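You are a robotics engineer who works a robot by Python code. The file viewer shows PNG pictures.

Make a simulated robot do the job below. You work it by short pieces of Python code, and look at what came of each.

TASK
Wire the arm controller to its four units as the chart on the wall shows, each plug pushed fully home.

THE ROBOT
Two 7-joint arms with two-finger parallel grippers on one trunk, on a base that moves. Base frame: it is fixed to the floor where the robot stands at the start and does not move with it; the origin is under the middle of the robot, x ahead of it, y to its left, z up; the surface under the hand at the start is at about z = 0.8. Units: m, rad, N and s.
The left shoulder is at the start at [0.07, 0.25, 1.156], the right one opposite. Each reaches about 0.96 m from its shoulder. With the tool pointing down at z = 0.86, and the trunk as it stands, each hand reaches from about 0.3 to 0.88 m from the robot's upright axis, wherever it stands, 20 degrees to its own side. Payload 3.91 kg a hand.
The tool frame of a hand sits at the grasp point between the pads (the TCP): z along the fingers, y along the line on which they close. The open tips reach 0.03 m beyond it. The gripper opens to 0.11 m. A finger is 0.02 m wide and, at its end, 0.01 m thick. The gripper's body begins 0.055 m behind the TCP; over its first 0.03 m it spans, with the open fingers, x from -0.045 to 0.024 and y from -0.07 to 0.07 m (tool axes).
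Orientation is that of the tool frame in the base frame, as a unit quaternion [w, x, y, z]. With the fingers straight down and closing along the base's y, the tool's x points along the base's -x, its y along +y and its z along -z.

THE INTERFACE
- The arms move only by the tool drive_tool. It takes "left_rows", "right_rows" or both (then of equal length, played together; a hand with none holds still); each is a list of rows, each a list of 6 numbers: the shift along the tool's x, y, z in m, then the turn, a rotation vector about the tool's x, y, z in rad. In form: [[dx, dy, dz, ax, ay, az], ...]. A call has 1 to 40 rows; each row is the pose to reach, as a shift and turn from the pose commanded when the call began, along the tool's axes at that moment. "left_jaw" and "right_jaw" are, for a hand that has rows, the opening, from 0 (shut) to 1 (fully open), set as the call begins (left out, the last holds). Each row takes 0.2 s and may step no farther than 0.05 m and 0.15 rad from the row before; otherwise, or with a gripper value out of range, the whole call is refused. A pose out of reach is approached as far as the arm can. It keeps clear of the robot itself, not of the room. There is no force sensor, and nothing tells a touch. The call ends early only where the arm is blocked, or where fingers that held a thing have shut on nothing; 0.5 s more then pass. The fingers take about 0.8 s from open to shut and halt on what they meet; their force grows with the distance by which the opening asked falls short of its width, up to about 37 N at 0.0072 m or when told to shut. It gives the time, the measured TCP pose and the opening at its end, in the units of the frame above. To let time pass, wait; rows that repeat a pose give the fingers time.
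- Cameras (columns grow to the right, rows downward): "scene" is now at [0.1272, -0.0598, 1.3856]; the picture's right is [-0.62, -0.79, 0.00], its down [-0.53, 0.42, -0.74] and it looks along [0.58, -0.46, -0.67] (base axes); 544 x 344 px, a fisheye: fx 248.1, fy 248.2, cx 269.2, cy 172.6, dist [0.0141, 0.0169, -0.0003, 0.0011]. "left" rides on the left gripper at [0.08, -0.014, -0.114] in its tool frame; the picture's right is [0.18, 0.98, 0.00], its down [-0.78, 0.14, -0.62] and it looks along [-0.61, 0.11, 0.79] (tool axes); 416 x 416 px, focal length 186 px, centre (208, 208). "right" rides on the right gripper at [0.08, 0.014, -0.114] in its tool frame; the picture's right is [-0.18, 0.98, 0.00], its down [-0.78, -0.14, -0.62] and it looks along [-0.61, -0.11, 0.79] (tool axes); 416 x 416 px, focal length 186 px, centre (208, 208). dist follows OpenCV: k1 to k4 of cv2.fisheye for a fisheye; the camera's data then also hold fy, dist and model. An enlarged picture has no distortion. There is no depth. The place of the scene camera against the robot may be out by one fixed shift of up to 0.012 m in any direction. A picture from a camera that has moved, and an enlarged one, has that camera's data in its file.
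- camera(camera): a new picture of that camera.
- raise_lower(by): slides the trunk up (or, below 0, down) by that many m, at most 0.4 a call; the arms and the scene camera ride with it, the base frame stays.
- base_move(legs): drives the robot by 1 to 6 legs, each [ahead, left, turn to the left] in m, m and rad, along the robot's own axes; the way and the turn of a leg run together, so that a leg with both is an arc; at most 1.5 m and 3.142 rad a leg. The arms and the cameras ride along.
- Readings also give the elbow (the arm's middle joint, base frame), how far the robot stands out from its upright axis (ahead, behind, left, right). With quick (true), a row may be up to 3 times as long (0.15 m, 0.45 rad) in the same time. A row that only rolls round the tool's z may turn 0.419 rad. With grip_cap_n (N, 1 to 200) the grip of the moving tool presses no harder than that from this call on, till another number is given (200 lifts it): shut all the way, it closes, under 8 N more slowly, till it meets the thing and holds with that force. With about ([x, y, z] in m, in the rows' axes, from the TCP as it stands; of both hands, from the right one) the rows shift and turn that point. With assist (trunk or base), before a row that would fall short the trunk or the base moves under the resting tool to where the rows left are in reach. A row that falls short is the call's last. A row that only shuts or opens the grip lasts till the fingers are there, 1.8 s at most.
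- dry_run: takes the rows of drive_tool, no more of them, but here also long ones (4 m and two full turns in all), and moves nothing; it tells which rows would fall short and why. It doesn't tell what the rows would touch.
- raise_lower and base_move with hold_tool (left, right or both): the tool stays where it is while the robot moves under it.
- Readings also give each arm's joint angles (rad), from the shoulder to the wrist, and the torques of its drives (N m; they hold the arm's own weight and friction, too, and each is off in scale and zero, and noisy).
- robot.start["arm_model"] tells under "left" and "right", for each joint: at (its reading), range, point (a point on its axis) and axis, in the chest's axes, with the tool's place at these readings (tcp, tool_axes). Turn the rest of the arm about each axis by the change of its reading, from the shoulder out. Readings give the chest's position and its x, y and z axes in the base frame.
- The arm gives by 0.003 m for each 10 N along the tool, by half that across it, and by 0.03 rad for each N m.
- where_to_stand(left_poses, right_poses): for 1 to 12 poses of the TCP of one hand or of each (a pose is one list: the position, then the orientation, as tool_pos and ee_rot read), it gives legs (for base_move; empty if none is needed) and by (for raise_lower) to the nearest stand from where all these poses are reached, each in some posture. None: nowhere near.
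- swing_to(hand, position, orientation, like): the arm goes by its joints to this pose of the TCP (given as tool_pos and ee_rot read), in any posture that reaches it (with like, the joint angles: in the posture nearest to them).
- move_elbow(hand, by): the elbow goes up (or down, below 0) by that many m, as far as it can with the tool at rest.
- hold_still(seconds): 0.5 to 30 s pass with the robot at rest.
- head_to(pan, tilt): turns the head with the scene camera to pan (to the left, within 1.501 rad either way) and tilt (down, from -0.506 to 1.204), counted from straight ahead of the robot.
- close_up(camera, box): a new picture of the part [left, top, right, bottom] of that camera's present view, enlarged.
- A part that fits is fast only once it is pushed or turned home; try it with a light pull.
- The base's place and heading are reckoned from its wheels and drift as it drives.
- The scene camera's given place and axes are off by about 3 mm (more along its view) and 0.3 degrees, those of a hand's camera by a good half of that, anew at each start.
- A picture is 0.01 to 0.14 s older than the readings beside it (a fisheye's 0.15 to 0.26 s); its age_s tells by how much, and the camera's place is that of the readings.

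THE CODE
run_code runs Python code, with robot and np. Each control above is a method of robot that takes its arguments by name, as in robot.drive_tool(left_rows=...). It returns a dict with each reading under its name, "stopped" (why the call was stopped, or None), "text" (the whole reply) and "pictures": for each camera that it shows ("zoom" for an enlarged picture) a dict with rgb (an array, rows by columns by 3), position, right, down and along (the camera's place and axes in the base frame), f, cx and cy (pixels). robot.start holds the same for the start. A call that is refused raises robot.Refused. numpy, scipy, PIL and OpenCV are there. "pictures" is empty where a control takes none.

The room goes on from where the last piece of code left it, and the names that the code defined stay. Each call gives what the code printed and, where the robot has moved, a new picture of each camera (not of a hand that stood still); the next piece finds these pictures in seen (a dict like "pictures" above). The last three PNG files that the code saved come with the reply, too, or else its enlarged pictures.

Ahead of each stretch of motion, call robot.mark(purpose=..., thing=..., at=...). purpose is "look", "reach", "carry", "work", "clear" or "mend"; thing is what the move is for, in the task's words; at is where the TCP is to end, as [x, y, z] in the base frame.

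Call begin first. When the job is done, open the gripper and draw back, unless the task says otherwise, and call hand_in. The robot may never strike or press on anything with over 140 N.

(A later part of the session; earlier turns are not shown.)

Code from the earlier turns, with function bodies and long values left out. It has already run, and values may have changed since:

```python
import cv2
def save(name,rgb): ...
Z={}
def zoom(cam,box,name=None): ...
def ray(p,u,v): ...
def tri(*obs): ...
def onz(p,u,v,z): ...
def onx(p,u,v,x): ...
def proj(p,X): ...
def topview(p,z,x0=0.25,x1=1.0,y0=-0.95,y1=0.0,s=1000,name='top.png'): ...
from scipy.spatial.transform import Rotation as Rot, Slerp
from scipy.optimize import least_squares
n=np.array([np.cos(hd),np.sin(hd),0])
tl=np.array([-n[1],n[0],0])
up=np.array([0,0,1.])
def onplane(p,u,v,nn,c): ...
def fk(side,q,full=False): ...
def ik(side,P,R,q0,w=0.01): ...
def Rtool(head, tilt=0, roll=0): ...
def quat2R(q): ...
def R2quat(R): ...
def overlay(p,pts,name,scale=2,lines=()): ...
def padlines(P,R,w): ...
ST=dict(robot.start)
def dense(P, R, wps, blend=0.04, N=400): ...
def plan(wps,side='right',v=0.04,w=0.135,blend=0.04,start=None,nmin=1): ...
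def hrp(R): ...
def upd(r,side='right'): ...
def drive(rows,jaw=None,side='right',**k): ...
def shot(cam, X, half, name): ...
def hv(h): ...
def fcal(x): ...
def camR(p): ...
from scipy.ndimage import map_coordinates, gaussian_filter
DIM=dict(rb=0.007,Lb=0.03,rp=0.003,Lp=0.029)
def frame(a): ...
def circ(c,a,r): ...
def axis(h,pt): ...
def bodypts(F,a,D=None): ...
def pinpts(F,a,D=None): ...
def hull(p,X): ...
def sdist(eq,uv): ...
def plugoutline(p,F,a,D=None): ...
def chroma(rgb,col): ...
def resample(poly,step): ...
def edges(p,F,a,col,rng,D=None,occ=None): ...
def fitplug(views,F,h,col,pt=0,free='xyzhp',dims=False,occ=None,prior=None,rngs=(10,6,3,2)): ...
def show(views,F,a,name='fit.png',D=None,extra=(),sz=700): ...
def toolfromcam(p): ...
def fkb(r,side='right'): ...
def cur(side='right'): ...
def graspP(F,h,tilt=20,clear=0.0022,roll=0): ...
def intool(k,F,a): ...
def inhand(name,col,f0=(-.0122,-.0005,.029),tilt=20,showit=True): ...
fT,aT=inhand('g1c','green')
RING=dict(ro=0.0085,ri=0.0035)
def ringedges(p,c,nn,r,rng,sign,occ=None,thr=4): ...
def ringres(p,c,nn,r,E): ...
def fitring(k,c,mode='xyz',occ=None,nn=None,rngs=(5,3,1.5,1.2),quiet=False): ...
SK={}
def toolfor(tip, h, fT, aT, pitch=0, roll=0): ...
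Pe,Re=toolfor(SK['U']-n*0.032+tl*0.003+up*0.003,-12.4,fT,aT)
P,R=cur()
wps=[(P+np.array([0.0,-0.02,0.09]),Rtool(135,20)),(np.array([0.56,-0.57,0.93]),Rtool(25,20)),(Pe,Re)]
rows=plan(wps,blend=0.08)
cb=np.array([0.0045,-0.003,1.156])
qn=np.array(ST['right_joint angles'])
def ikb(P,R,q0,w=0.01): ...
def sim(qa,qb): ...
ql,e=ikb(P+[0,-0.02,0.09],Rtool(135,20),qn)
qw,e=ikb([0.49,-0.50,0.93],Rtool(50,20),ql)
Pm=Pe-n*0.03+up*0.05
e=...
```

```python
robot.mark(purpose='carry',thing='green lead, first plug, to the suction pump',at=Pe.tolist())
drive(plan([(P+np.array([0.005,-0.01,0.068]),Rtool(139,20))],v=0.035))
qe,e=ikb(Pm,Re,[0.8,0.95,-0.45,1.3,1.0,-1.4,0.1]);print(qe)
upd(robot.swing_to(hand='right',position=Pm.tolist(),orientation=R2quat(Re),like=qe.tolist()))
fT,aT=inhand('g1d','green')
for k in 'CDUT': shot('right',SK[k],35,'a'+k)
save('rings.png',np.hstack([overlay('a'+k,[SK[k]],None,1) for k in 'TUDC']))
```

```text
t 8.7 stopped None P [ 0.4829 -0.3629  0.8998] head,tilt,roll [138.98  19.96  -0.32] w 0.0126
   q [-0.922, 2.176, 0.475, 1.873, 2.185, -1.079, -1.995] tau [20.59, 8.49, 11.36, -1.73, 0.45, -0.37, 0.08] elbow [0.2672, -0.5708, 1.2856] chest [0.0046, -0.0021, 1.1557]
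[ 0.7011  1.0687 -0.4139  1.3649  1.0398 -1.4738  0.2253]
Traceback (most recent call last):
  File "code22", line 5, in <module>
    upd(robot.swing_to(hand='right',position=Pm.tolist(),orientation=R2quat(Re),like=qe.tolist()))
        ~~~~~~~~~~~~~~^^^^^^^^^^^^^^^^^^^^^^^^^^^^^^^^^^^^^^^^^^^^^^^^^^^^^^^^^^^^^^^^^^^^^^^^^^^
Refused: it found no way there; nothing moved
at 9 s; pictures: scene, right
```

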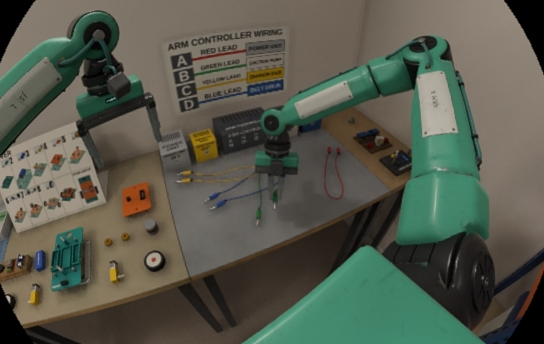

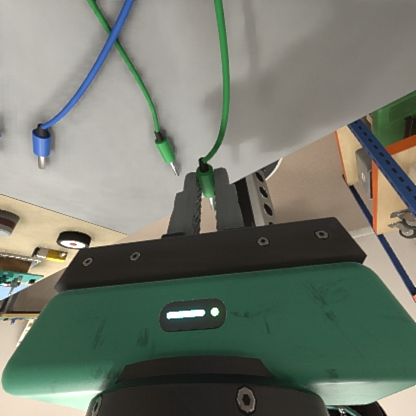

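```python
done=False
for Pm_,like in [(Pm,[0.63,0.95,-0.19,1.36,0.89,-1.58,0.15]),(Pm-n*0.03+up*0.02,[0.6,1.05,-0.3,1.4,1.0,-1.5,0.2]),(Pm-n*0.07+up*0.03,[0.5,1.1,-0.3,1.5,1.0,-1.5,0.2])]:
    qe,e=ikb(Pm_,Re,like);print(Pm_,qe)
    try:
        upd(robot.swing_to(hand='right',position=Pm_.tolist(),orientation=[float(a) for a in R2quat(Re)],like=qe.tolist()));done=True;break
    except robot.Refused as ex: print('refused',ex)
fT,aT=inhand('g1d','green')
```

```text
[ 0.639  -0.626   0.9203] [ 0.6318  0.9505 -0.1927  1.3649  0.8884 -1.5834  0.1493]
refused it found no way there; nothing moved
[ 0.6097 -0.6196  0.9403] [ 0.5847  1.0949 -0.2632  1.4875  1.0376 -1.5471  0.2545]
t 13.8 stopped None P [ 0.6089 -0.618   0.9392] head,tilt,roll [-12.76  19.87   0.01] w 0.0126
   q [0.578, 1.096, -0.243, 1.504, 1.031, -1.559, 0.258] tau [17.83, 18.32, 13.12, 3.68, 0.21, 0.38, 0.05] elbow [0.187, -0.6052, 1.0098] chest [0.0042, -0.0032, 1.1564]
fit F [ 629.25 -623.11  916.66] head -12.5 pitch 3.04  med res 0.18 n [(62, 44)]
in tool F [-12.08  -0.5   28.36] tip [-40.79  -0.36  37.05] tilt 16.83 yaw 0.26
at 14 s; pictures: scene, right, g1d.png
```

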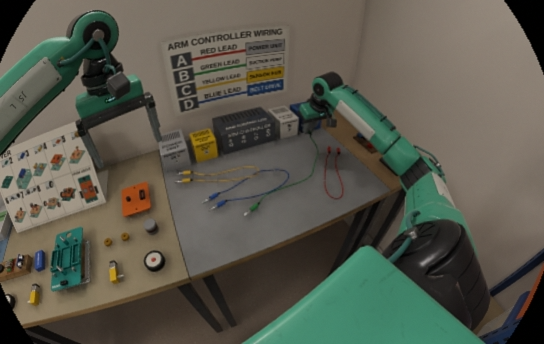

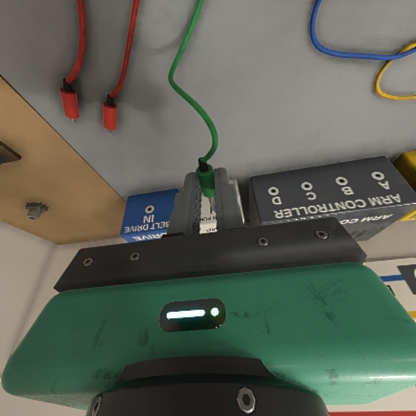

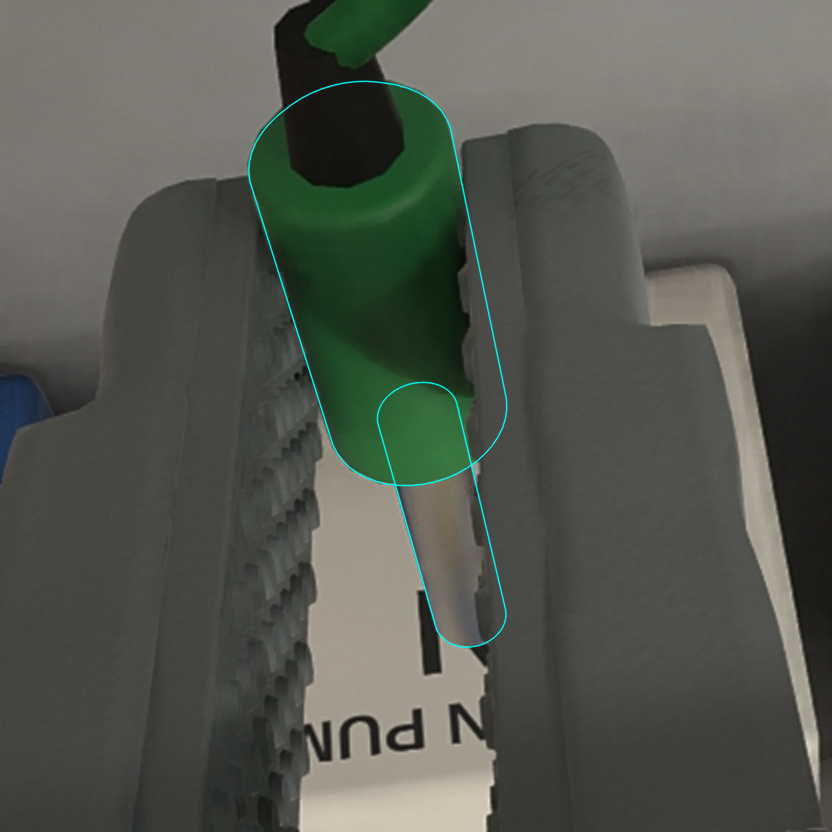

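```python
shot('right',[0.58,-0.74,0.812],45,'red2');overlay('red2',[],'red2.png')
shot('scene',[0.62,-0.45,0.812],100,'sc')
for k in 'ABCDT':
    shot('right',SK[k],35,'a'+k)
import os
for k in 'ABCDT': os.remove('a'+k+'.png')
save('rings.png',np.hstack([overlay('a'+k,[SK[k]],None,1) for k in 'TDCA']))
```

```text
at 14 s; pictures: red2.png, sc.png, rings.png
```

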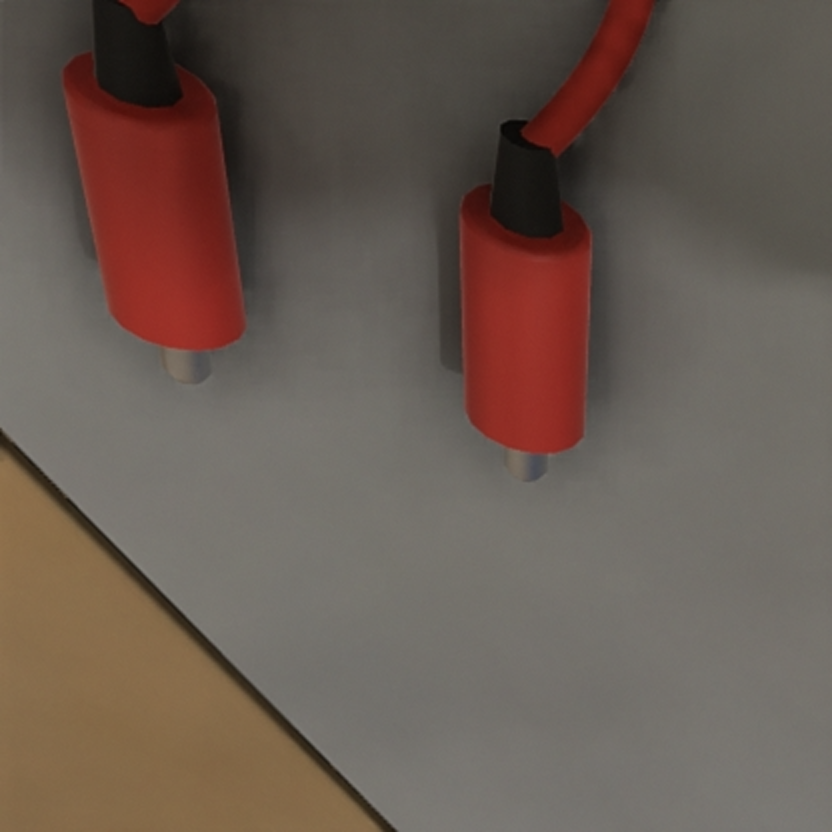

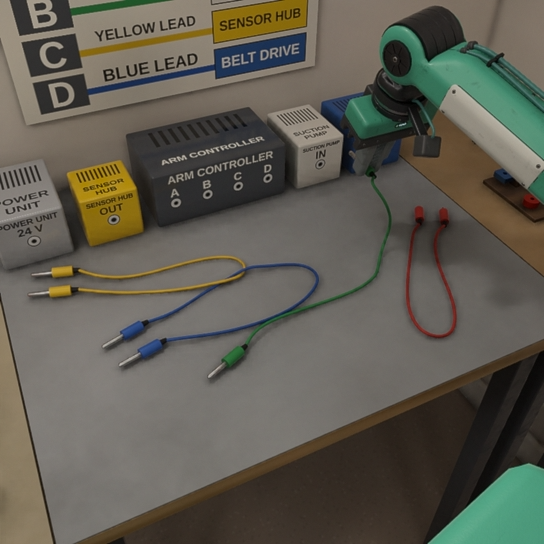

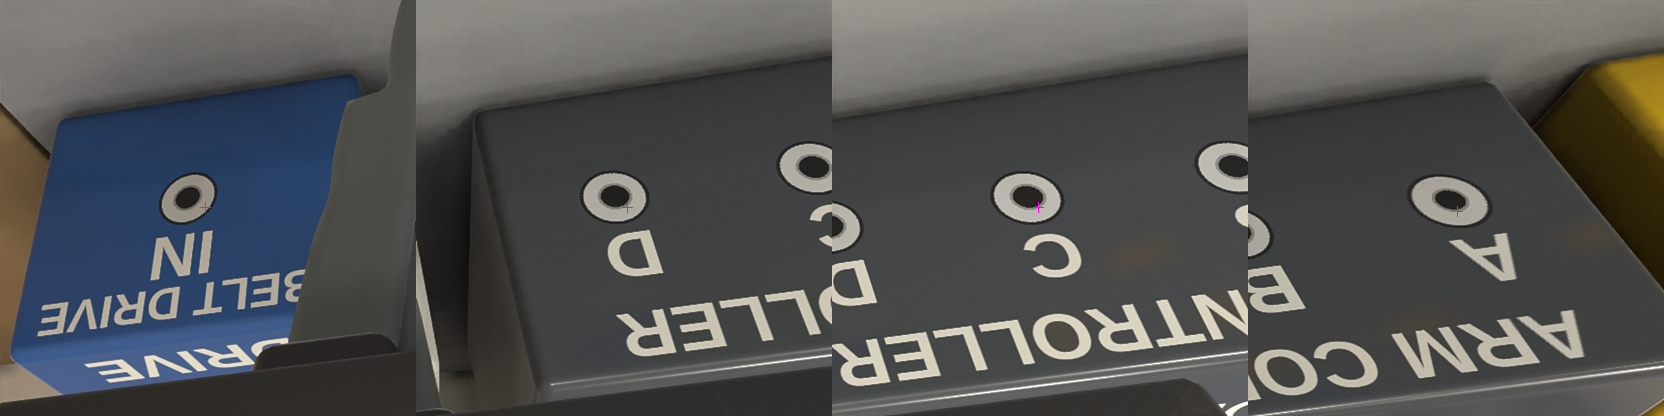

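```python
def findring(k,c,rad=40):
    # coarse search for the ring centre near the projected point
    p=Z[k];Y=gaussian_filter(p['rgb'].astype(float).mean(2),1);c0=proj(p,c)
    sets=[(proj(p,circ(c,n,r))[:-1:2]-c0,w) for r,w in((0.0015,-1),(0.0062,1.5),(0.0084,-0.5))]
    U,V=np.meshgrid(np.arange(-rad,rad+1.)+c0[0],np.arange(-rad,rad+1.)+c0[1]);sc=0
    for o,w in sets: sc=sc+w*np.mean([map_coordinates(Y,[V+b-.5,U+a-.5],order=1,mode='nearest') for a,b in o],0)
    i=np.unravel_index(sc.argmax(),sc.shape);return onplane(p,U[i],V[i],n,c@n)
RING.update(ro=0.008,ri=0.0037)
Ca={}
for k in 'ABCDT': Ca[k]=fitring('a'+k,findring('a'+k,SK[k]),'size',rngs=(2,1.5,1.2))
for k,o in [('A',('lAB',)),('B',('lAB',)),('T',('f0L',))]:
    c=fitring(o[0],findring(o[0],SK[k],15),'size',quiet=True)
    x,e=tri(('a'+k,*proj('a'+k,Ca[k])),(o[0],*proj(o[0],c)));print(k,x@n,x@tl,x[2],e)
for k,o in zip('ABCDT',['s2']*4+['s3']):
    x,e=tri(('a'+k,*proj('a'+k,Ca[k])),(o,*proj(o,SK[k])));print(k,x@n,x@tl,x[2],e)
im=Z['aD']['rgb'][150:250,150:250];save('ring.png',cv2.resize(im,None,fx=7,fy=7,interpolation=cv2.INTER_CUBIC))
```

```text
ring aA n,t,z [ 871.   -227.89  842.04] r [8.077 3.586] res 0.136 132 34
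ring aB n,t,z [ 871.   -279.93  841.86] r [8.143 3.413] res 0.111 127 32
ring aC n,t,z [ 871.   -331.95  841.71] r [8.15  3.551] res 0.106 122 43
ring aD n,t,z [ 871.   -384.01  841.56] r [8.156 3.612] res 0.128 117 49
ring aT n,t,z [ 871.   -596.83  840.91] r [8.183 3.687] res 0.113 105 47
A 0.86993870481158 -0.22905231434223158 0.8430417697624462 [0.0003 0.0003]
B 0.8701190501305559 -0.28078111409328965 0.8428560846402033 [0.0004 0.0004]
T 0.887607482784091 -0.6055584259959893 0.8295427243847813 [0.0002 0.0002]
A 0.8715961988060119 -0.22813735607463967 0.8432716908699353 [0.0014 0.0014]
B 0.8721443427893559 -0.27978106492739313 0.8427817235173056 [0.0014 0.0014]
C 0.8728980016963224 -0.33151006463251015 0.8421532415907205 [0.0015 0.0015]
D 0.8740437782188671 -0.3834624923784208 0.8412345863382177 [0.0015 0.0015]
T 0.894946624988364 -0.6095977255788784 0.8258417296043932 [0.0013 0.0013]
at 14 s; pictures: ring.png
```

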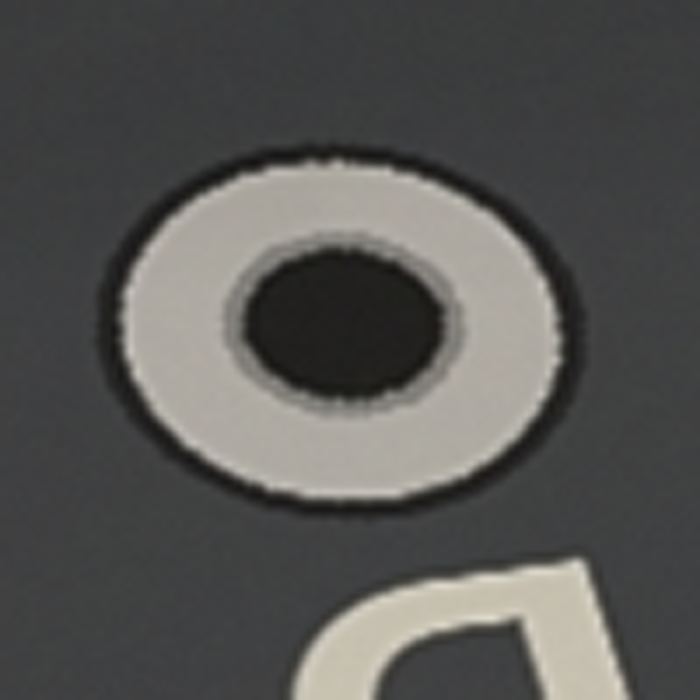

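```python
def B(nn,tt,zz): return (n*nn+tl*tt+up*zz)/1000
def ntz(X): return np.array([X@n,X@tl,X[2]])*1000
U=B(869.3,-481.5,842.5)
Pe,Re=toolfor(U-n*0.022,-12.5,fT,aT)
drive(plan([(Pe,Re)],v=0.03))
def fingocc(name):
    P,R=toolfromcam(Z[name]);w=Z[name]['w']
    return [hull(name,np.array([P+R@np.array([x,-.00046+s*y,z]) for x in(-.0086,.0111) for y in(w/2-.0003,w/2+.013) for z in(-.05,.0262)]))[1] for s in(-1,1)]
fT,aT=inhand('g1e','green',fT,17)
P,R=cur();F=P+R@fT;a=R@aT
shot('right',U,35,'bU');shot('scene',U-n*.02,22,'sU')
for k in 'CDT': shot('right',Ca[k],35,'b'+k);os.remove('b'+k+'.png')
show(['bU','sU'],F,a,extra=[circ(U,n,.008)],sz=832)
```

```text
t 15.1 stopped None P [ 0.6745 -0.6425  0.8676] head,tilt,roll [-12.47  16.89  -0.1 ] w 0.0126
   q [0.77, 0.913, -0.379, 1.126, 0.904, -1.478, 0.075] tau [22.6, 15.3, 11.02, 5.42, 0.08, 0.32, 0.04] elbow [0.2618, -0.5638, 0.993] chest [0.0047, -0.0032, 1.1564]
fit F [ 693.71 -647.22  844.08] head -12.19 pitch 0.13  med res 0.24 n [(63, 37)]
in tool F [-12.08  -0.46  28.29] tip [-40.8   -0.32  36.95] tilt 16.76 yaw 0.27
at 15 s; pictures: scene, right, bU.png, sU.png, fit.png
```

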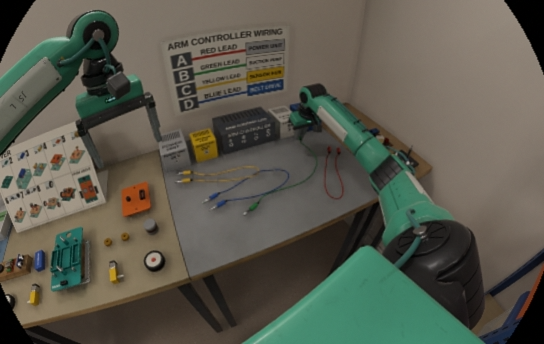

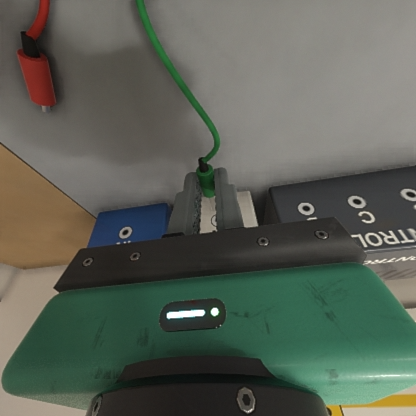

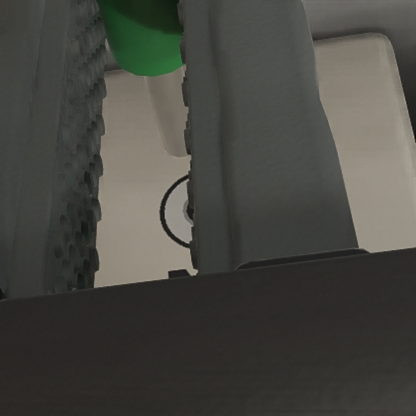

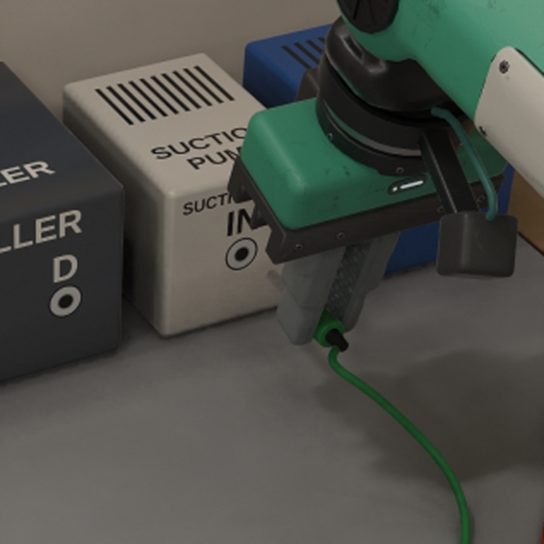

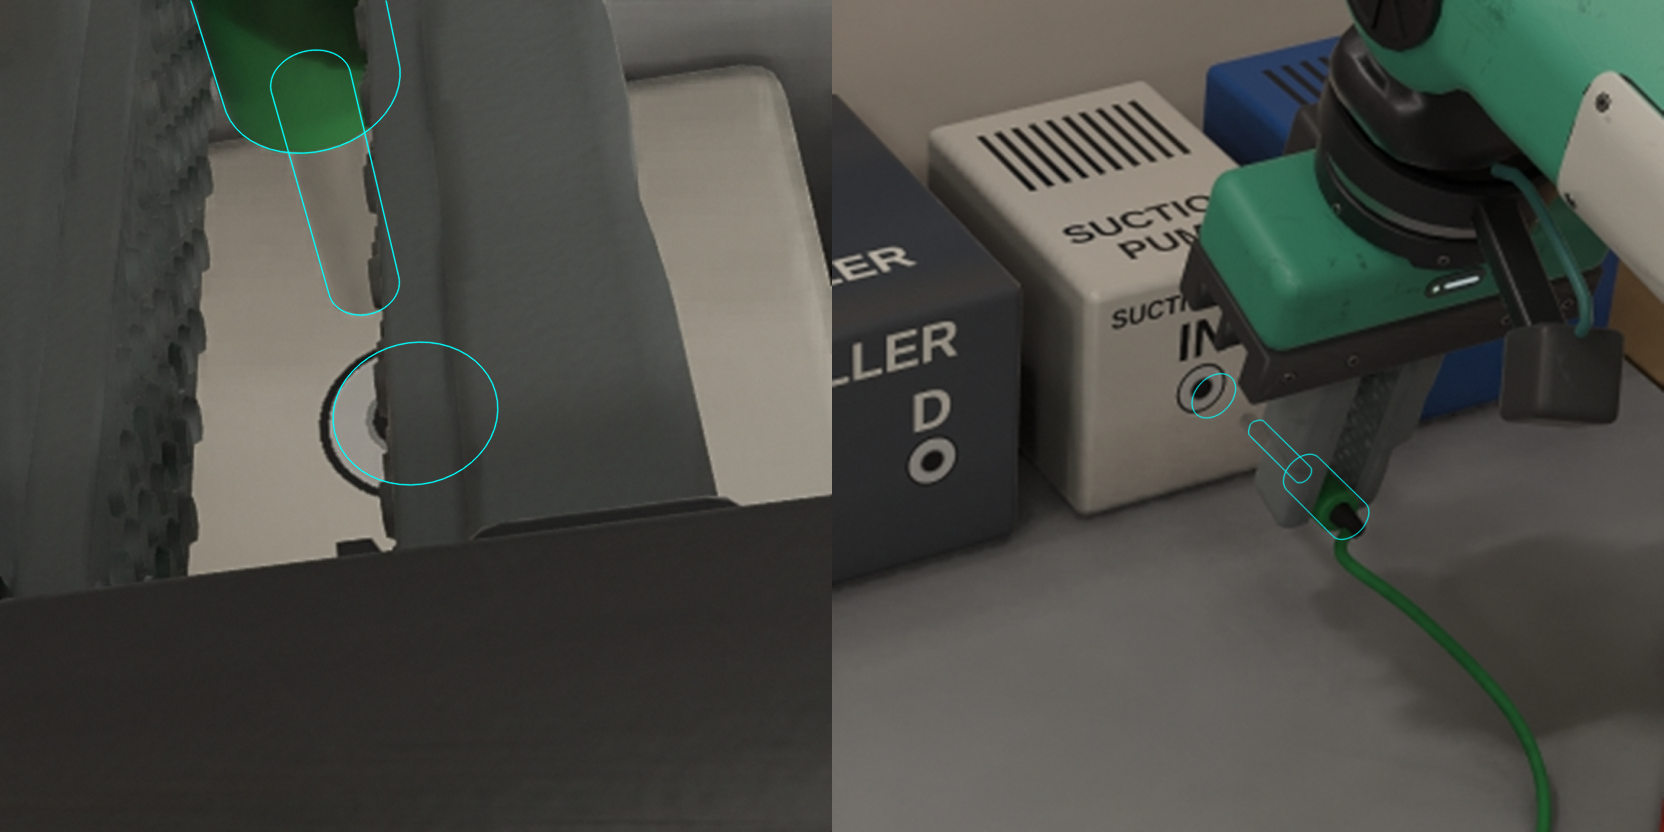

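```python
RING.update(ro=0.00809,ri=0.0036)
TM=dict(A=-228.9,B=-280.55,C=-332.2,D=-383.85,U=-480.7,T=-595.0,S=-132.5,P=-18.0)
NM,ZM=869.5,843.0
def bodyocc(name):
    P,R=toolfromcam(Z[name])
    return [hull(name,np.array([P+R@np.array([x,y,z]) for x in(-.02,.0175) for y in(-.07,.07) for z in(-.075,-.0555)]))[1]]
def ringobs(k,c,name,extraocc=None,search=True):
    shot('right',c,35,name);os.remove(name+'.png')
    occ=fingocc(name)+bodyocc(name)+(extraocc(name) if extraocc else [])
    uv=proj(name,circ(c,n,.008));vis=np.all([sdist(e,uv)>3 for e in occ],0)&(uv>5).all(1)&(uv<411).all(1)
    if vis.mean()<0.2: return None
    if vis.mean()>.95 and search: c=findring(name,c,25)
    x=np.array([c@tl,c[2]])*1000;nn=c@n*1000
    for rng in ((2,1.5,1.2) if vis.mean()>.95 and search else (4,3,2,1.5)):
        E=ringedges(name,B(nn,*x),n,RING['ro'],rng,1,occ,thr=12)
        if len(E)<20: return None
        s=least_squares(lambda y:np.r_[ringres(name,B(nn,*y),n,RING['ro'],E),(y-x)*.01],x,loss='soft_l1',f_scale=.3);x=s.x
    if len(E)<0.5*vis.mean()*len(resample(uv[:-1],1.5)[0]): return None
    return dict(k=k,name=name,E=E,c=B(nn,*x),vis=vis.mean())
def linepose(x,t0):
    Rm=Rot.from_rotvec(np.radians(x[3])*up+np.radians(x[4])*n).as_matrix()
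    return (lambda t:B(NM+x[0],t0+x[1],ZM+x[2])+Rm@tl*(t-t0)/1000),Rm@n
def fitline(obs,t0,x0=None):
    def f(x):
        L,nn=linepose(x,t0)
        return np.concatenate([ringres(o['name'],L(TM[o['k']]),nn,RING['ro'],o['E'])*.5 for o in obs]+[x[:3]/2,(x[3:]-[YAW0,0])/.15])
    s=least_squares(f,np.zeros(5) if x0 is None else x0);return s.x
YAW0=0.;VIEWS={}
def locate(tag,target,keys,F=None,a=None):
    eo=(lambda nm:[hull(nm,bodypts(F,a))[1],hull(nm,pinpts(F,a))[1]]) if F is not None else None
    obs=[o for o in (ringobs(k,B(NM,TM[k],ZM),tag+k,eo) for k in keys) if o and o['vis']>.95]
    x=fitline(obs,TM[target]);L,nn=linepose(x,TM[target])
    if target not in keys:
        o=ringobs(target,L(TM[target]),tag+target,eo,search=False)
        if o: print('  own ring - line:',(ntz(o['c'])-ntz(L(TM[target]))).round(2),'vis',round(o['vis'],2),len(o['E']));obs.append(o)
        x=fitline(obs,TM[target],x);L,nn=linepose(x,TM[target])
    VIEWS[tag]=obs
    print('  line',x.round(2),{o['k']:(proj(o['name'],o['c'])-proj(o['name'],L(TM[o['k']]))).round(1).tolist() for o in obs})
    return L(TM[target]),nn
Us,nn=locate('b','U','BCDT',F,a)
print('tip - socket',ntz(F+a*.03)-ntz(Us))
VIEWS['a']=[dict(k=k,name='a'+k,c=Ca[k],vis=1,E=ringedges('a'+k,Ca[k],n,.00815,1.5,1,None,thr=12)) for k in 'ABCDT']
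print(fitline(VIEWS['a'],TM['U']))
cs=fitring('sU',findring('sU',Us,15),'plane')
off=cs-Us
im=overlay('sU',[F+a*.03+off],None,6,plugoutline('sU',F+off,a)+[circ(cs,n,.008)])
im0=overlay('sU',[],None,6)
save('fit.png',np.clip(np.hstack([im[1350:2200,1300:2150],im0[1350:2200,1300:2150]]).astype(float)*1.7,0,255))
```

```text
own ring - line: [-0.    0.33 -0.01] vis 0.29 44
  line [ 0.66 -1.42 -0.26 -0.08 -0.03] {'C': [0.2, -0.1], 'D': [-0.5, 0.1], 'T': [-0.1, 0.0], 'U': [0.9, -0.2]}
tip - socket [-23.6516  -0.9279   1.4039]
[-0.5126 -0.7107 -0.3197 -0.0251  0.1497]
ring sU n,t,z [ 870.16 -477.61  845.49] r [8.09 3.6 ] res 0.221 43 27
at 15 s; pictures: fit.png
```

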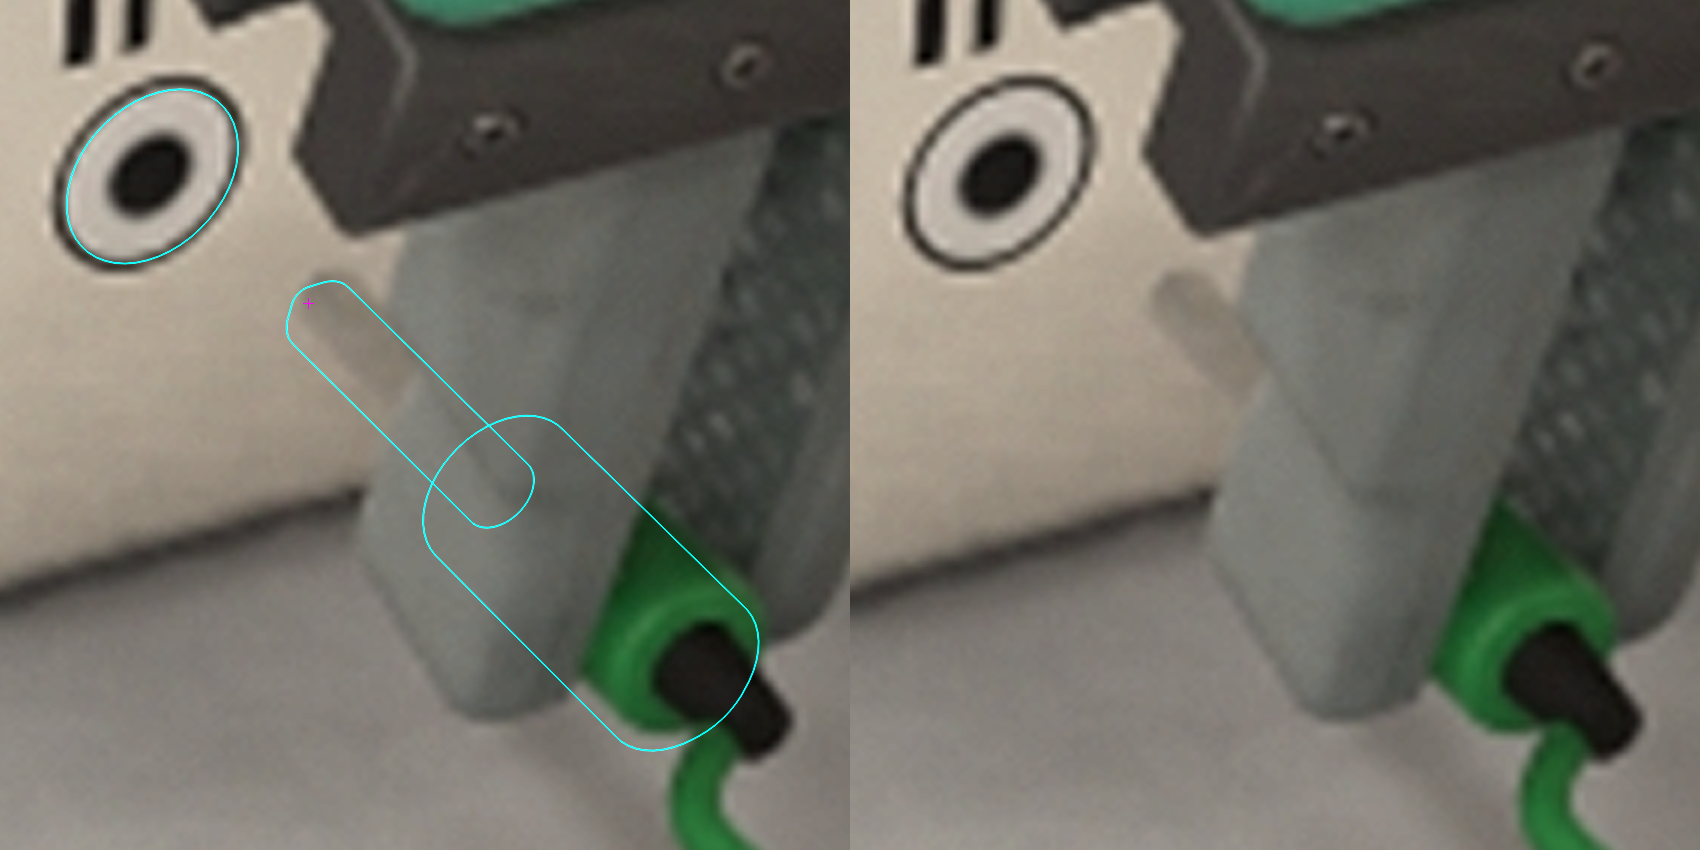

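```python
def shift(d,nrows=3,jaw=None,rot=None,**k):
    P,R=cur();v=R.T@np.array(d);w=np.zeros(3) if rot is None else R.T@np.array(rot)
    return drive([[*(v*(i+1)/nrows).tolist(),*(w*(i+1)/nrows).tolist()] for i in range(nrows)],jaw,**k)
TM['U']=-480.45
robot.mark(purpose='work',thing='green plug into the suction pump socket',at=(P+n*0.055).tolist())
shift(B(21.5,1.1,-2.1),3)
def check(tag,target,keys,col,scene=True):
    global fT,aT,P,R,F,a,Us,nn
    fT,aT=inhand(tag+'h',col,fT,np.degrees(np.arctan2(aT[2],-aT[0])),showit=False)
    P,R=cur();F=P+R@fT;a=R@aT
    Us,nn=locate(tag,target,keys,F,a)
    e=ntz(F+a*DIM['Lp'])-ntz(Us)
    print('tip - socket',e.round(2),'body front - socket',(ntz(F)-ntz(Us)).round(2),'yaw',np.degrees(np.cross(nn,a)[2]).round(2),'pitch',np.degrees(a[2]).round(2))
    ims=[overlay(tag+'h',[Us],None,2,plugoutline(tag+'h',F,a)+[circ(Us,nn,.0081)])];os.remove(tag+'h.png')
    if scene:
        shot('scene',Us-n*.015,14,tag+'s');os.remove(tag+'s.png')
        ims.append(np.clip(cv2.resize(Z[tag+'s']['rgb'],(832,832),interpolation=cv2.INTER_CUBIC)*1.5,0,255))
    save('check.png',np.hstack(ims));return e
e=check('c','U','BCDT','green')
```

```text
t 16.1 stopped None P [ 0.6972 -0.6442  0.8648] head,tilt,roll [-12.48  16.86  -0.07] w 0.0126
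   q [0.85, 0.862, -0.408, 1.014, 0.869, -1.459, 0.03] tau [25.02, 13.5, 10.44, 5.38, 0.08, 0.29, 0.08] elbow [0.2821, -0.5495, 0.9937] chest [0.0052, -0.002, 1.1561]
fit F [ 716.42 -649.05  841.14] head -12.31 pitch 0.18  med res 0.16 n [(62, 37)]
in tool F [-12.13  -0.51  28.38] tip [-40.87  -0.43  36.99] tilt 16.68 yaw 0.16
  own ring - line: [ 0.    0.11 -0.01] vis 0.41 69
  line [ 0.68 -0.3  -0.46 -0.07 -0.01] {'C': [0.1, -0.1], 'D': [-0.3, 0.0], 'T': [-0.1, -0.0], 'U': [0.3, -0.1]}
tip - socket [-1.1   0.72 -1.31] body front - socket [-31.1    0.68  -1.4 ] yaw 0.15 pitch 0.18
at 16 s; pictures: scene, right, check.png
```

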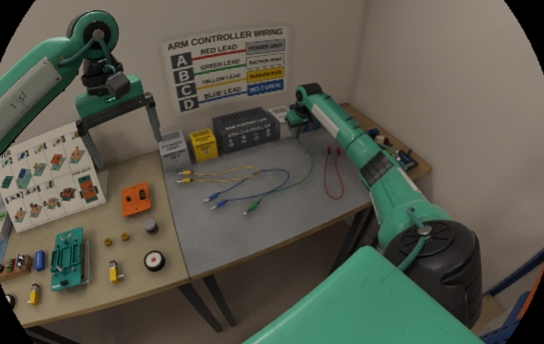

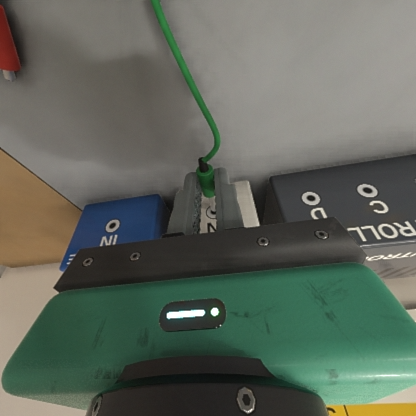

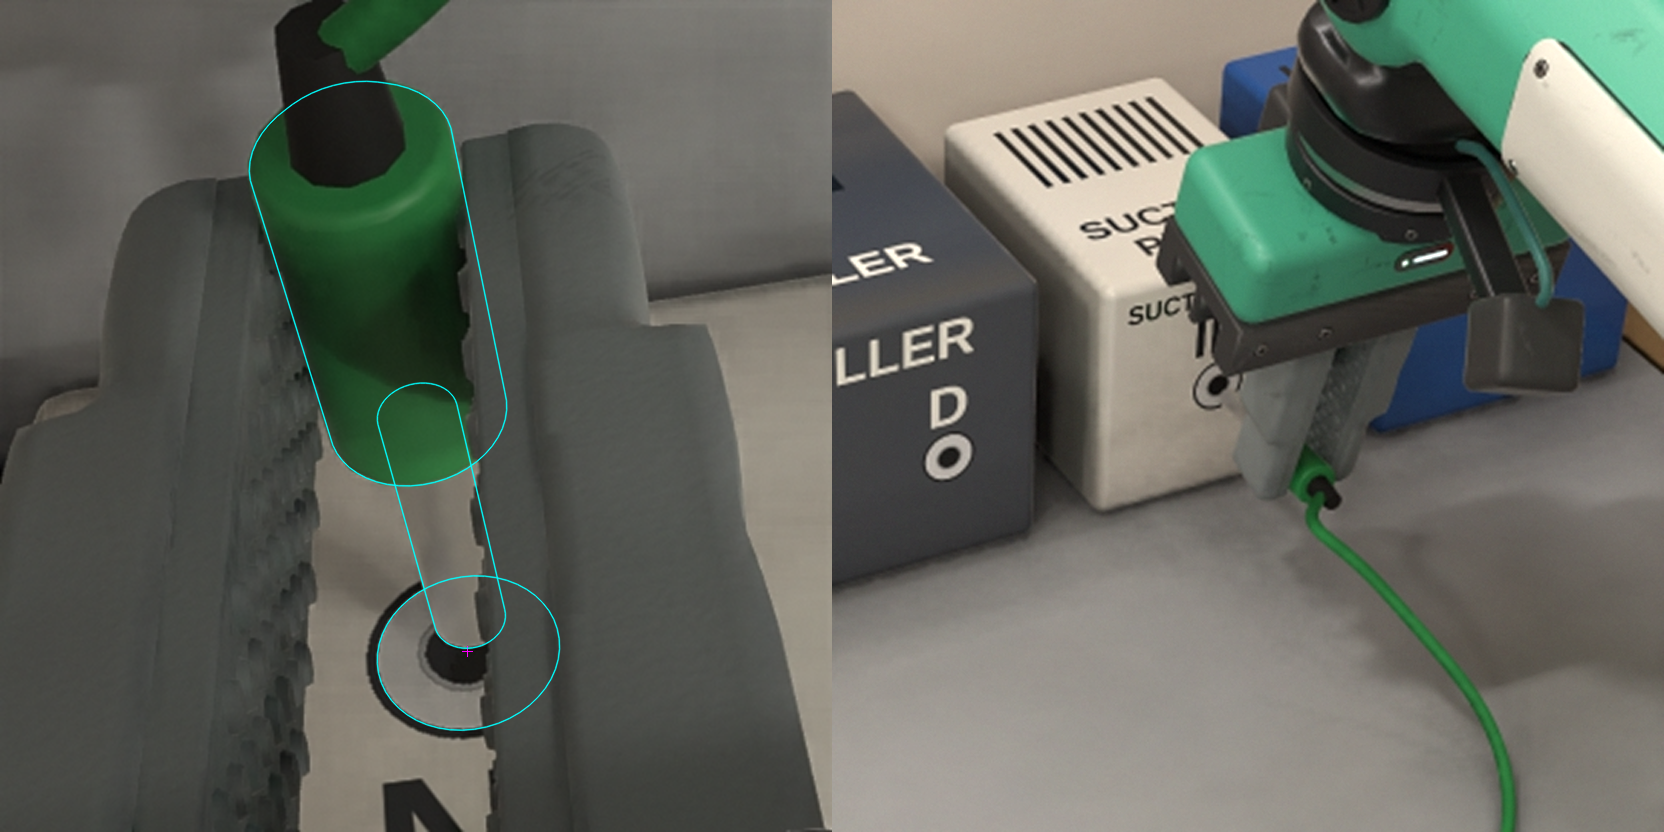

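```python
shot('scene',Us,22,'sU2')
cD=fitring('sU2',findring('sU2',Us+tl*.0966,15),'plane');cD0=fitring('sU',findring('sU',Us+tl*.0966,15),'plane')
cs2=cs+cD-cD0;off=cs2-Us
u=(proj('sU2',cs2)*6).astype(int);sl=np.s_[u[1]-200:u[1]+550,u[0]-200:u[0]+550]
im=overlay('sU2',[F+a*.03+off],None,6,plugoutline('sU2',F+off,a)+[circ(cs2,n,.008)]);im0=overlay('sU2',[],None,6)
save('fit.png',np.clip(np.hstack([im[sl],im0[sl]]).astype(float)*1.7,0,255));os.remove('sU2.png')
```

```text
ring sU2 n,t,z [ 870.18 -381.58  845.71] r [8.09 3.6 ] res 0.308 64 29
ring sU n,t,z [ 870.18 -381.7   845.74] r [8.09 3.6 ] res 0.352 64 29
at 16 s; pictures: fit.png
```

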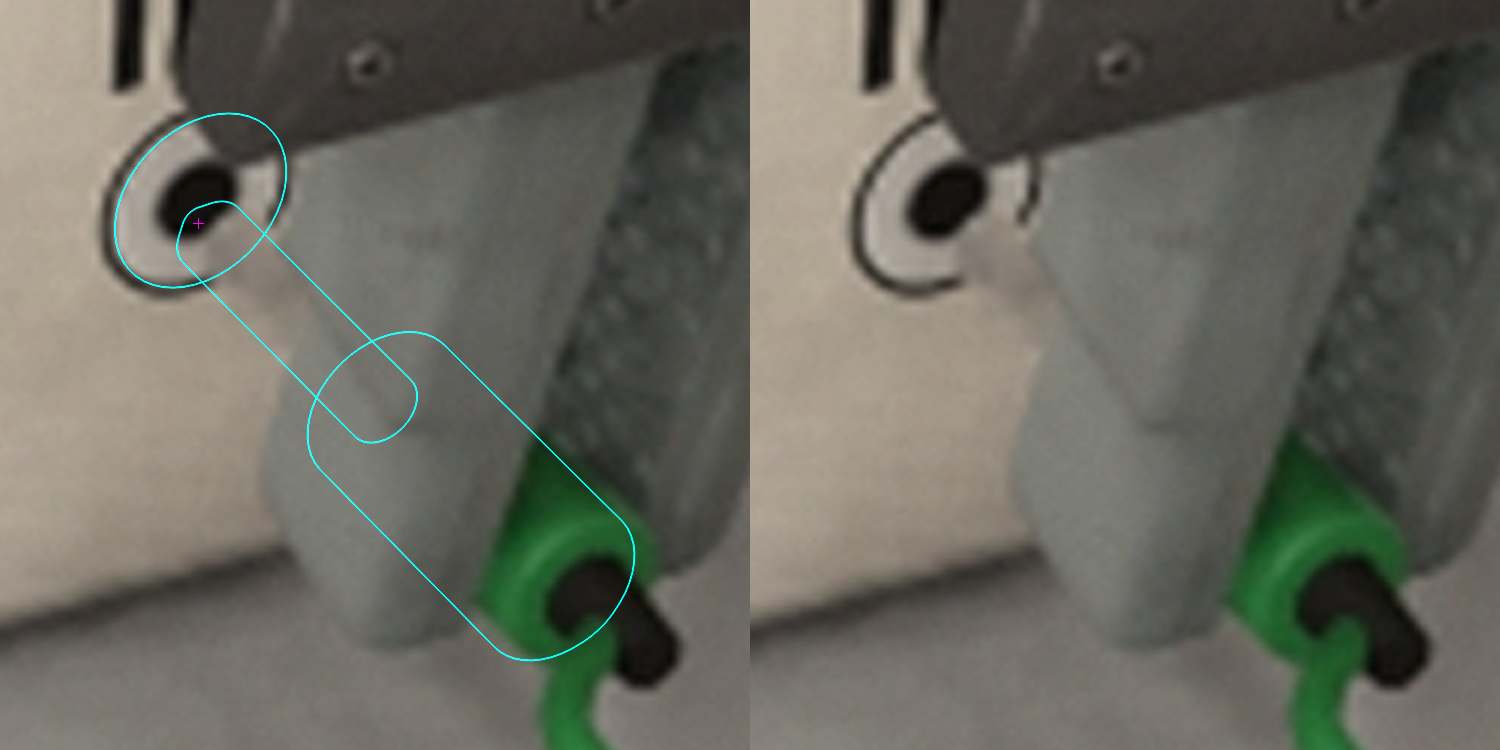

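```python
def rel(ds,jaw=None,**k):
    P,R=cur();return drive([[*(R.T@B(*d)).tolist(),0,0,0] for d in ds],jaw,**k)
rel([(2,-.6,.5),(5,-.6,.5),(8.5,-.6,.5),(12,-.6,.5)])
e=check('d','U','BCDT','green')
```

```text
t 17.2 stopped None P [ 0.7102 -0.6493  0.8659] head,tilt,roll [-12.57  16.82  -0.25] w 0.0126
   q [0.899, 0.834, -0.424, 0.941, 0.85, -1.449, 0.0] tau [25.51, 11.91, 9.9, 6.59, 0.22, 0.4, 0.05] elbow [0.2942, -0.5409, 1.0016] chest [0.0051, -0.0021, 1.1561]
fit F [ 729.54 -654.25  842.2 ] head -12.47 pitch 0.45  med res 0.21 n [(61, 33)]
in tool F [-12.26  -0.56  28.51] tip [-41.04  -0.51  36.96] tilt 16.37 yaw 0.1
  own ring - line: [ 0.    0.14 -0.  ] vis 0.37 65
  line [ 2.47 -1.79  0.26 -0.14 -0.12] {'C': [-1.5, -0.2], 'D': [-1.6, -0.1], 'T': [-0.0, -0.1], 'U': [0.3, -0.0]}
tip - socket [11.04 -0.13 -0.82] body front - socket [-18.95  -0.09  -1.06] yaw 0.06 pitch 0.45
at 17 s; pictures: scene, right, check.png
```

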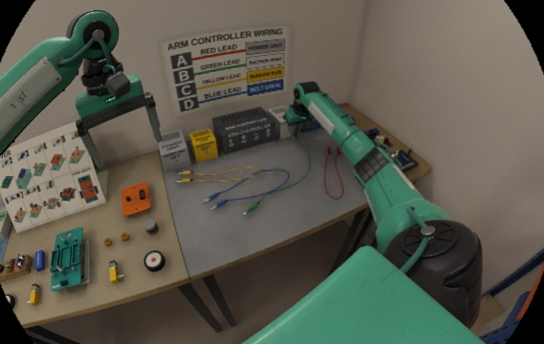

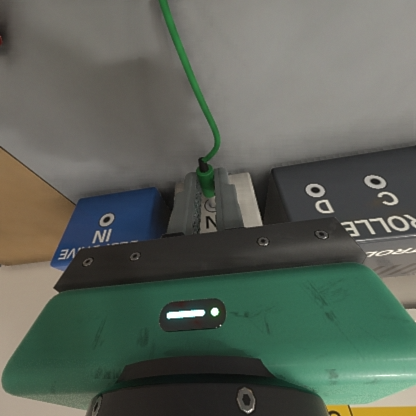

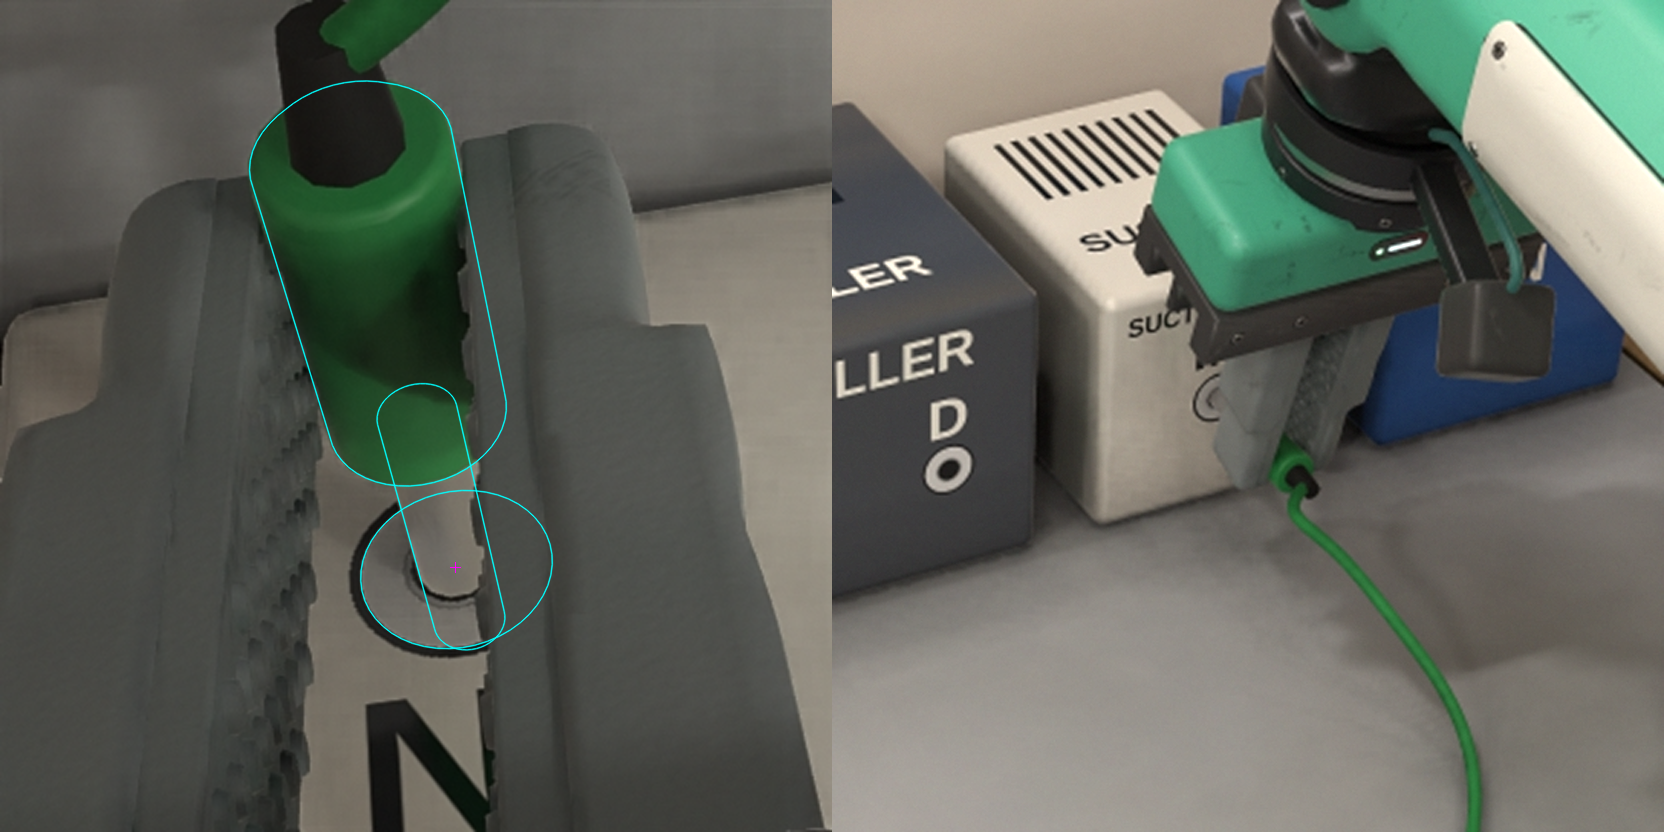

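```python
rel([(5,0,0),(10,0,0),(15,0,0),(19,0,0),(22,0,0),(24.5,0,0)])
e=check('e','U','BCDT','green')
```

```text
t 18.8 stopped None P [ 0.7294 -0.6527  0.8669] head,tilt,roll [-12.34  16.2   -0.03] w 0.0126
   q [1.0, 0.773, -0.454, 0.777, 0.815, -1.424, -0.072] tau [32.04, 9.85, 10.33, 7.31, -0.31, 3.7, 0.06] elbow [0.327, -0.5239, 1.0128] chest [0.004, -0.0004, 1.1566]
fit F [ 749.33 -657.8   842.33] head -12.29 pitch 0.96  med res 0.27 n [(61, 9)]
in tool F [-12.89  -0.69  29.34] tip [-41.83  -0.66  37.23] tilt 15.24 yaw 0.06
  line [ 1.2  -0.84  0.9  -0.02  0.01] {'C': [-0.6, -0.2], 'D': [-0.3, -0.1], 'T': [0.0, -0.1]}
tip - socket [32.4  -0.2  -1.06] body front - socket [ 2.4  -0.26 -1.57] yaw 0.14 pitch 0.96
at 19 s; pictures: scene, right, check.png
```

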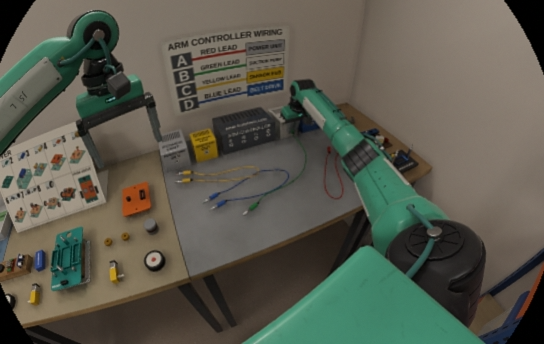

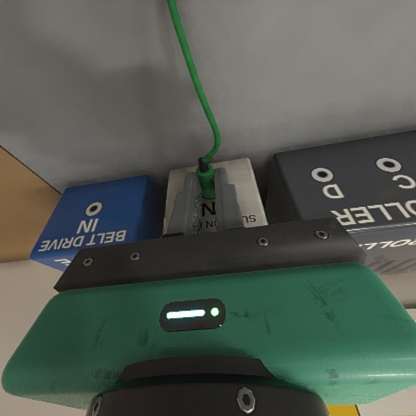

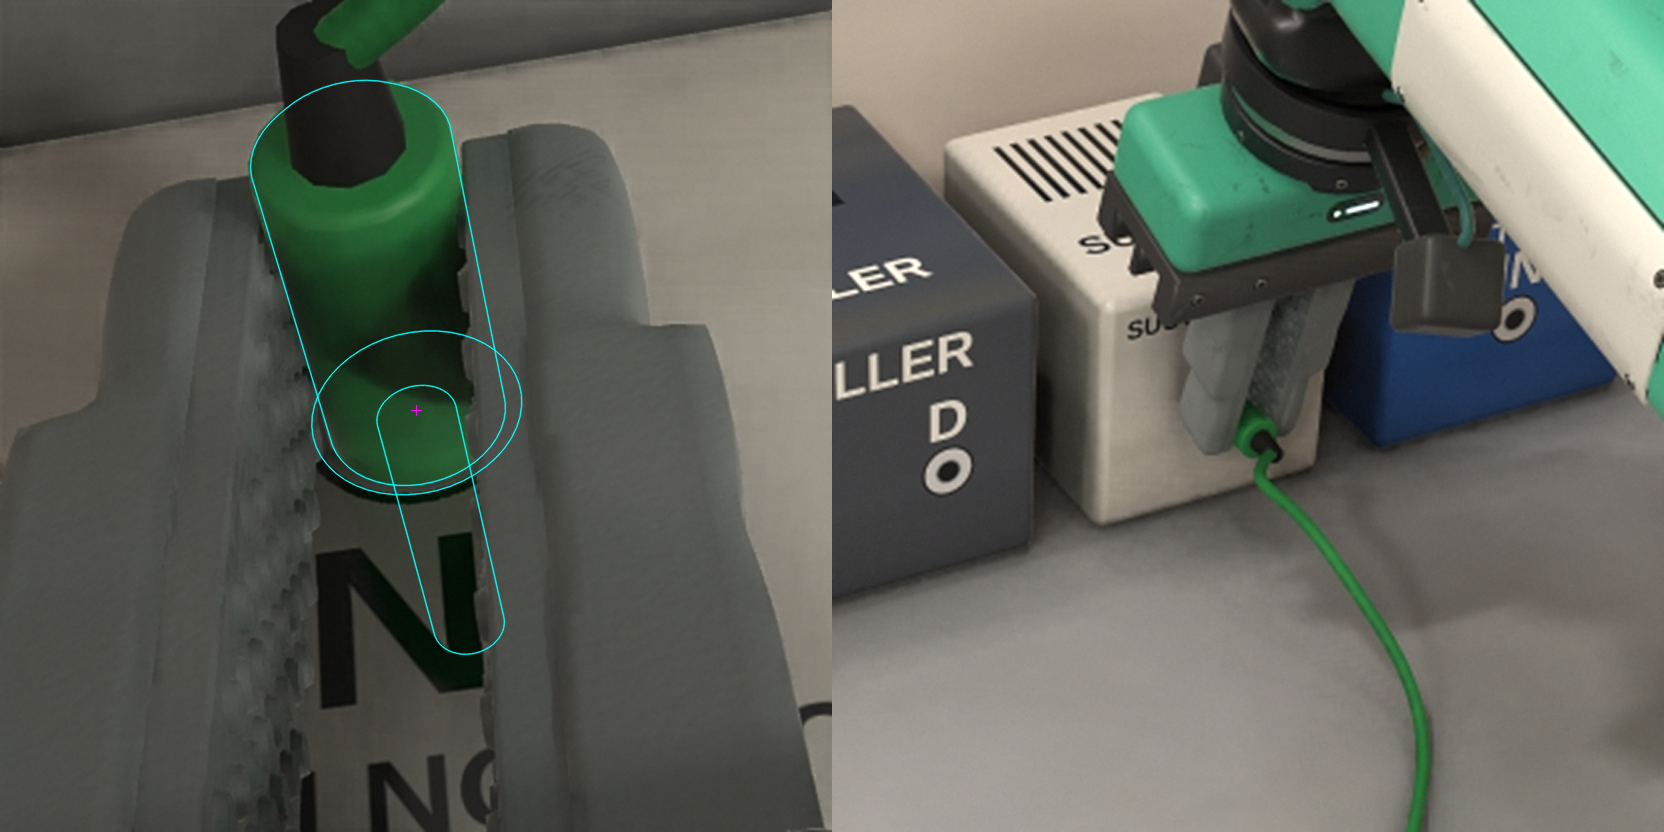

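```python
rel([(-3,0,0),(-5.4,0,0)])
fT0=np.array([-12.13,-.51,28.38])/1000
e=check('f','U','BCDT','green',scene=False)
for tg in 'def':
    L,_=linepose(fitline(VIEWS[tg],TM['U']),TM['U']);p=Z[tg+'h'];print(tg,ntz(p['P']+p['R']@fT0)-ntz(L(TM['U'])))
save('cmp.png',np.clip(np.hstack([cv2.resize(Z[k]['rgb'][170:330,130:290],None,fx=5,fy=5,interpolation=cv2.INTER_CUBIC) for k in('eh','fh')])*2.2,0,255))
```

```text
t 19.5 stopped None P [ 0.7293 -0.6524  0.8669] head,tilt,roll [-12.49  16.65  -0.11] w 0.0126
   q [0.979, 0.785, -0.447, 0.813, 0.819, -1.422, -0.054] tau [27.1, 10.76, 9.63, 6.4, 0.33, 0.8, -0.01] elbow [0.319, -0.5256, 1.0087] chest [0.0053, -0.0026, 1.1566]
fit F [ 749.76 -657.75  842.3 ] head -12.38 pitch 2.1  med res 0.24 n [(60, 9)]
in tool F [-13.17  -0.73  29.59] tip [-42.21  -0.67  37.13] tilt 14.55 yaw 0.11
  line [ 1.25 -0.72  1.11 -0.1   0.03] {'C': [-1.0, -0.1], 'D': [-0.7, -0.1], 'T': [0.0, -0.1]}
tip - socket [32.74 -0.23 -0.71] body front - socket [ 2.76 -0.24 -1.81] yaw 0.12 pitch 2.1
d [-19.1116  -0.0387  -0.9719]
e [ 1.4073 -0.0739 -0.8514]
f [ 1.4175 -0.0191 -0.9468]
at 19 s; pictures: scene, check.png, cmp.png
```

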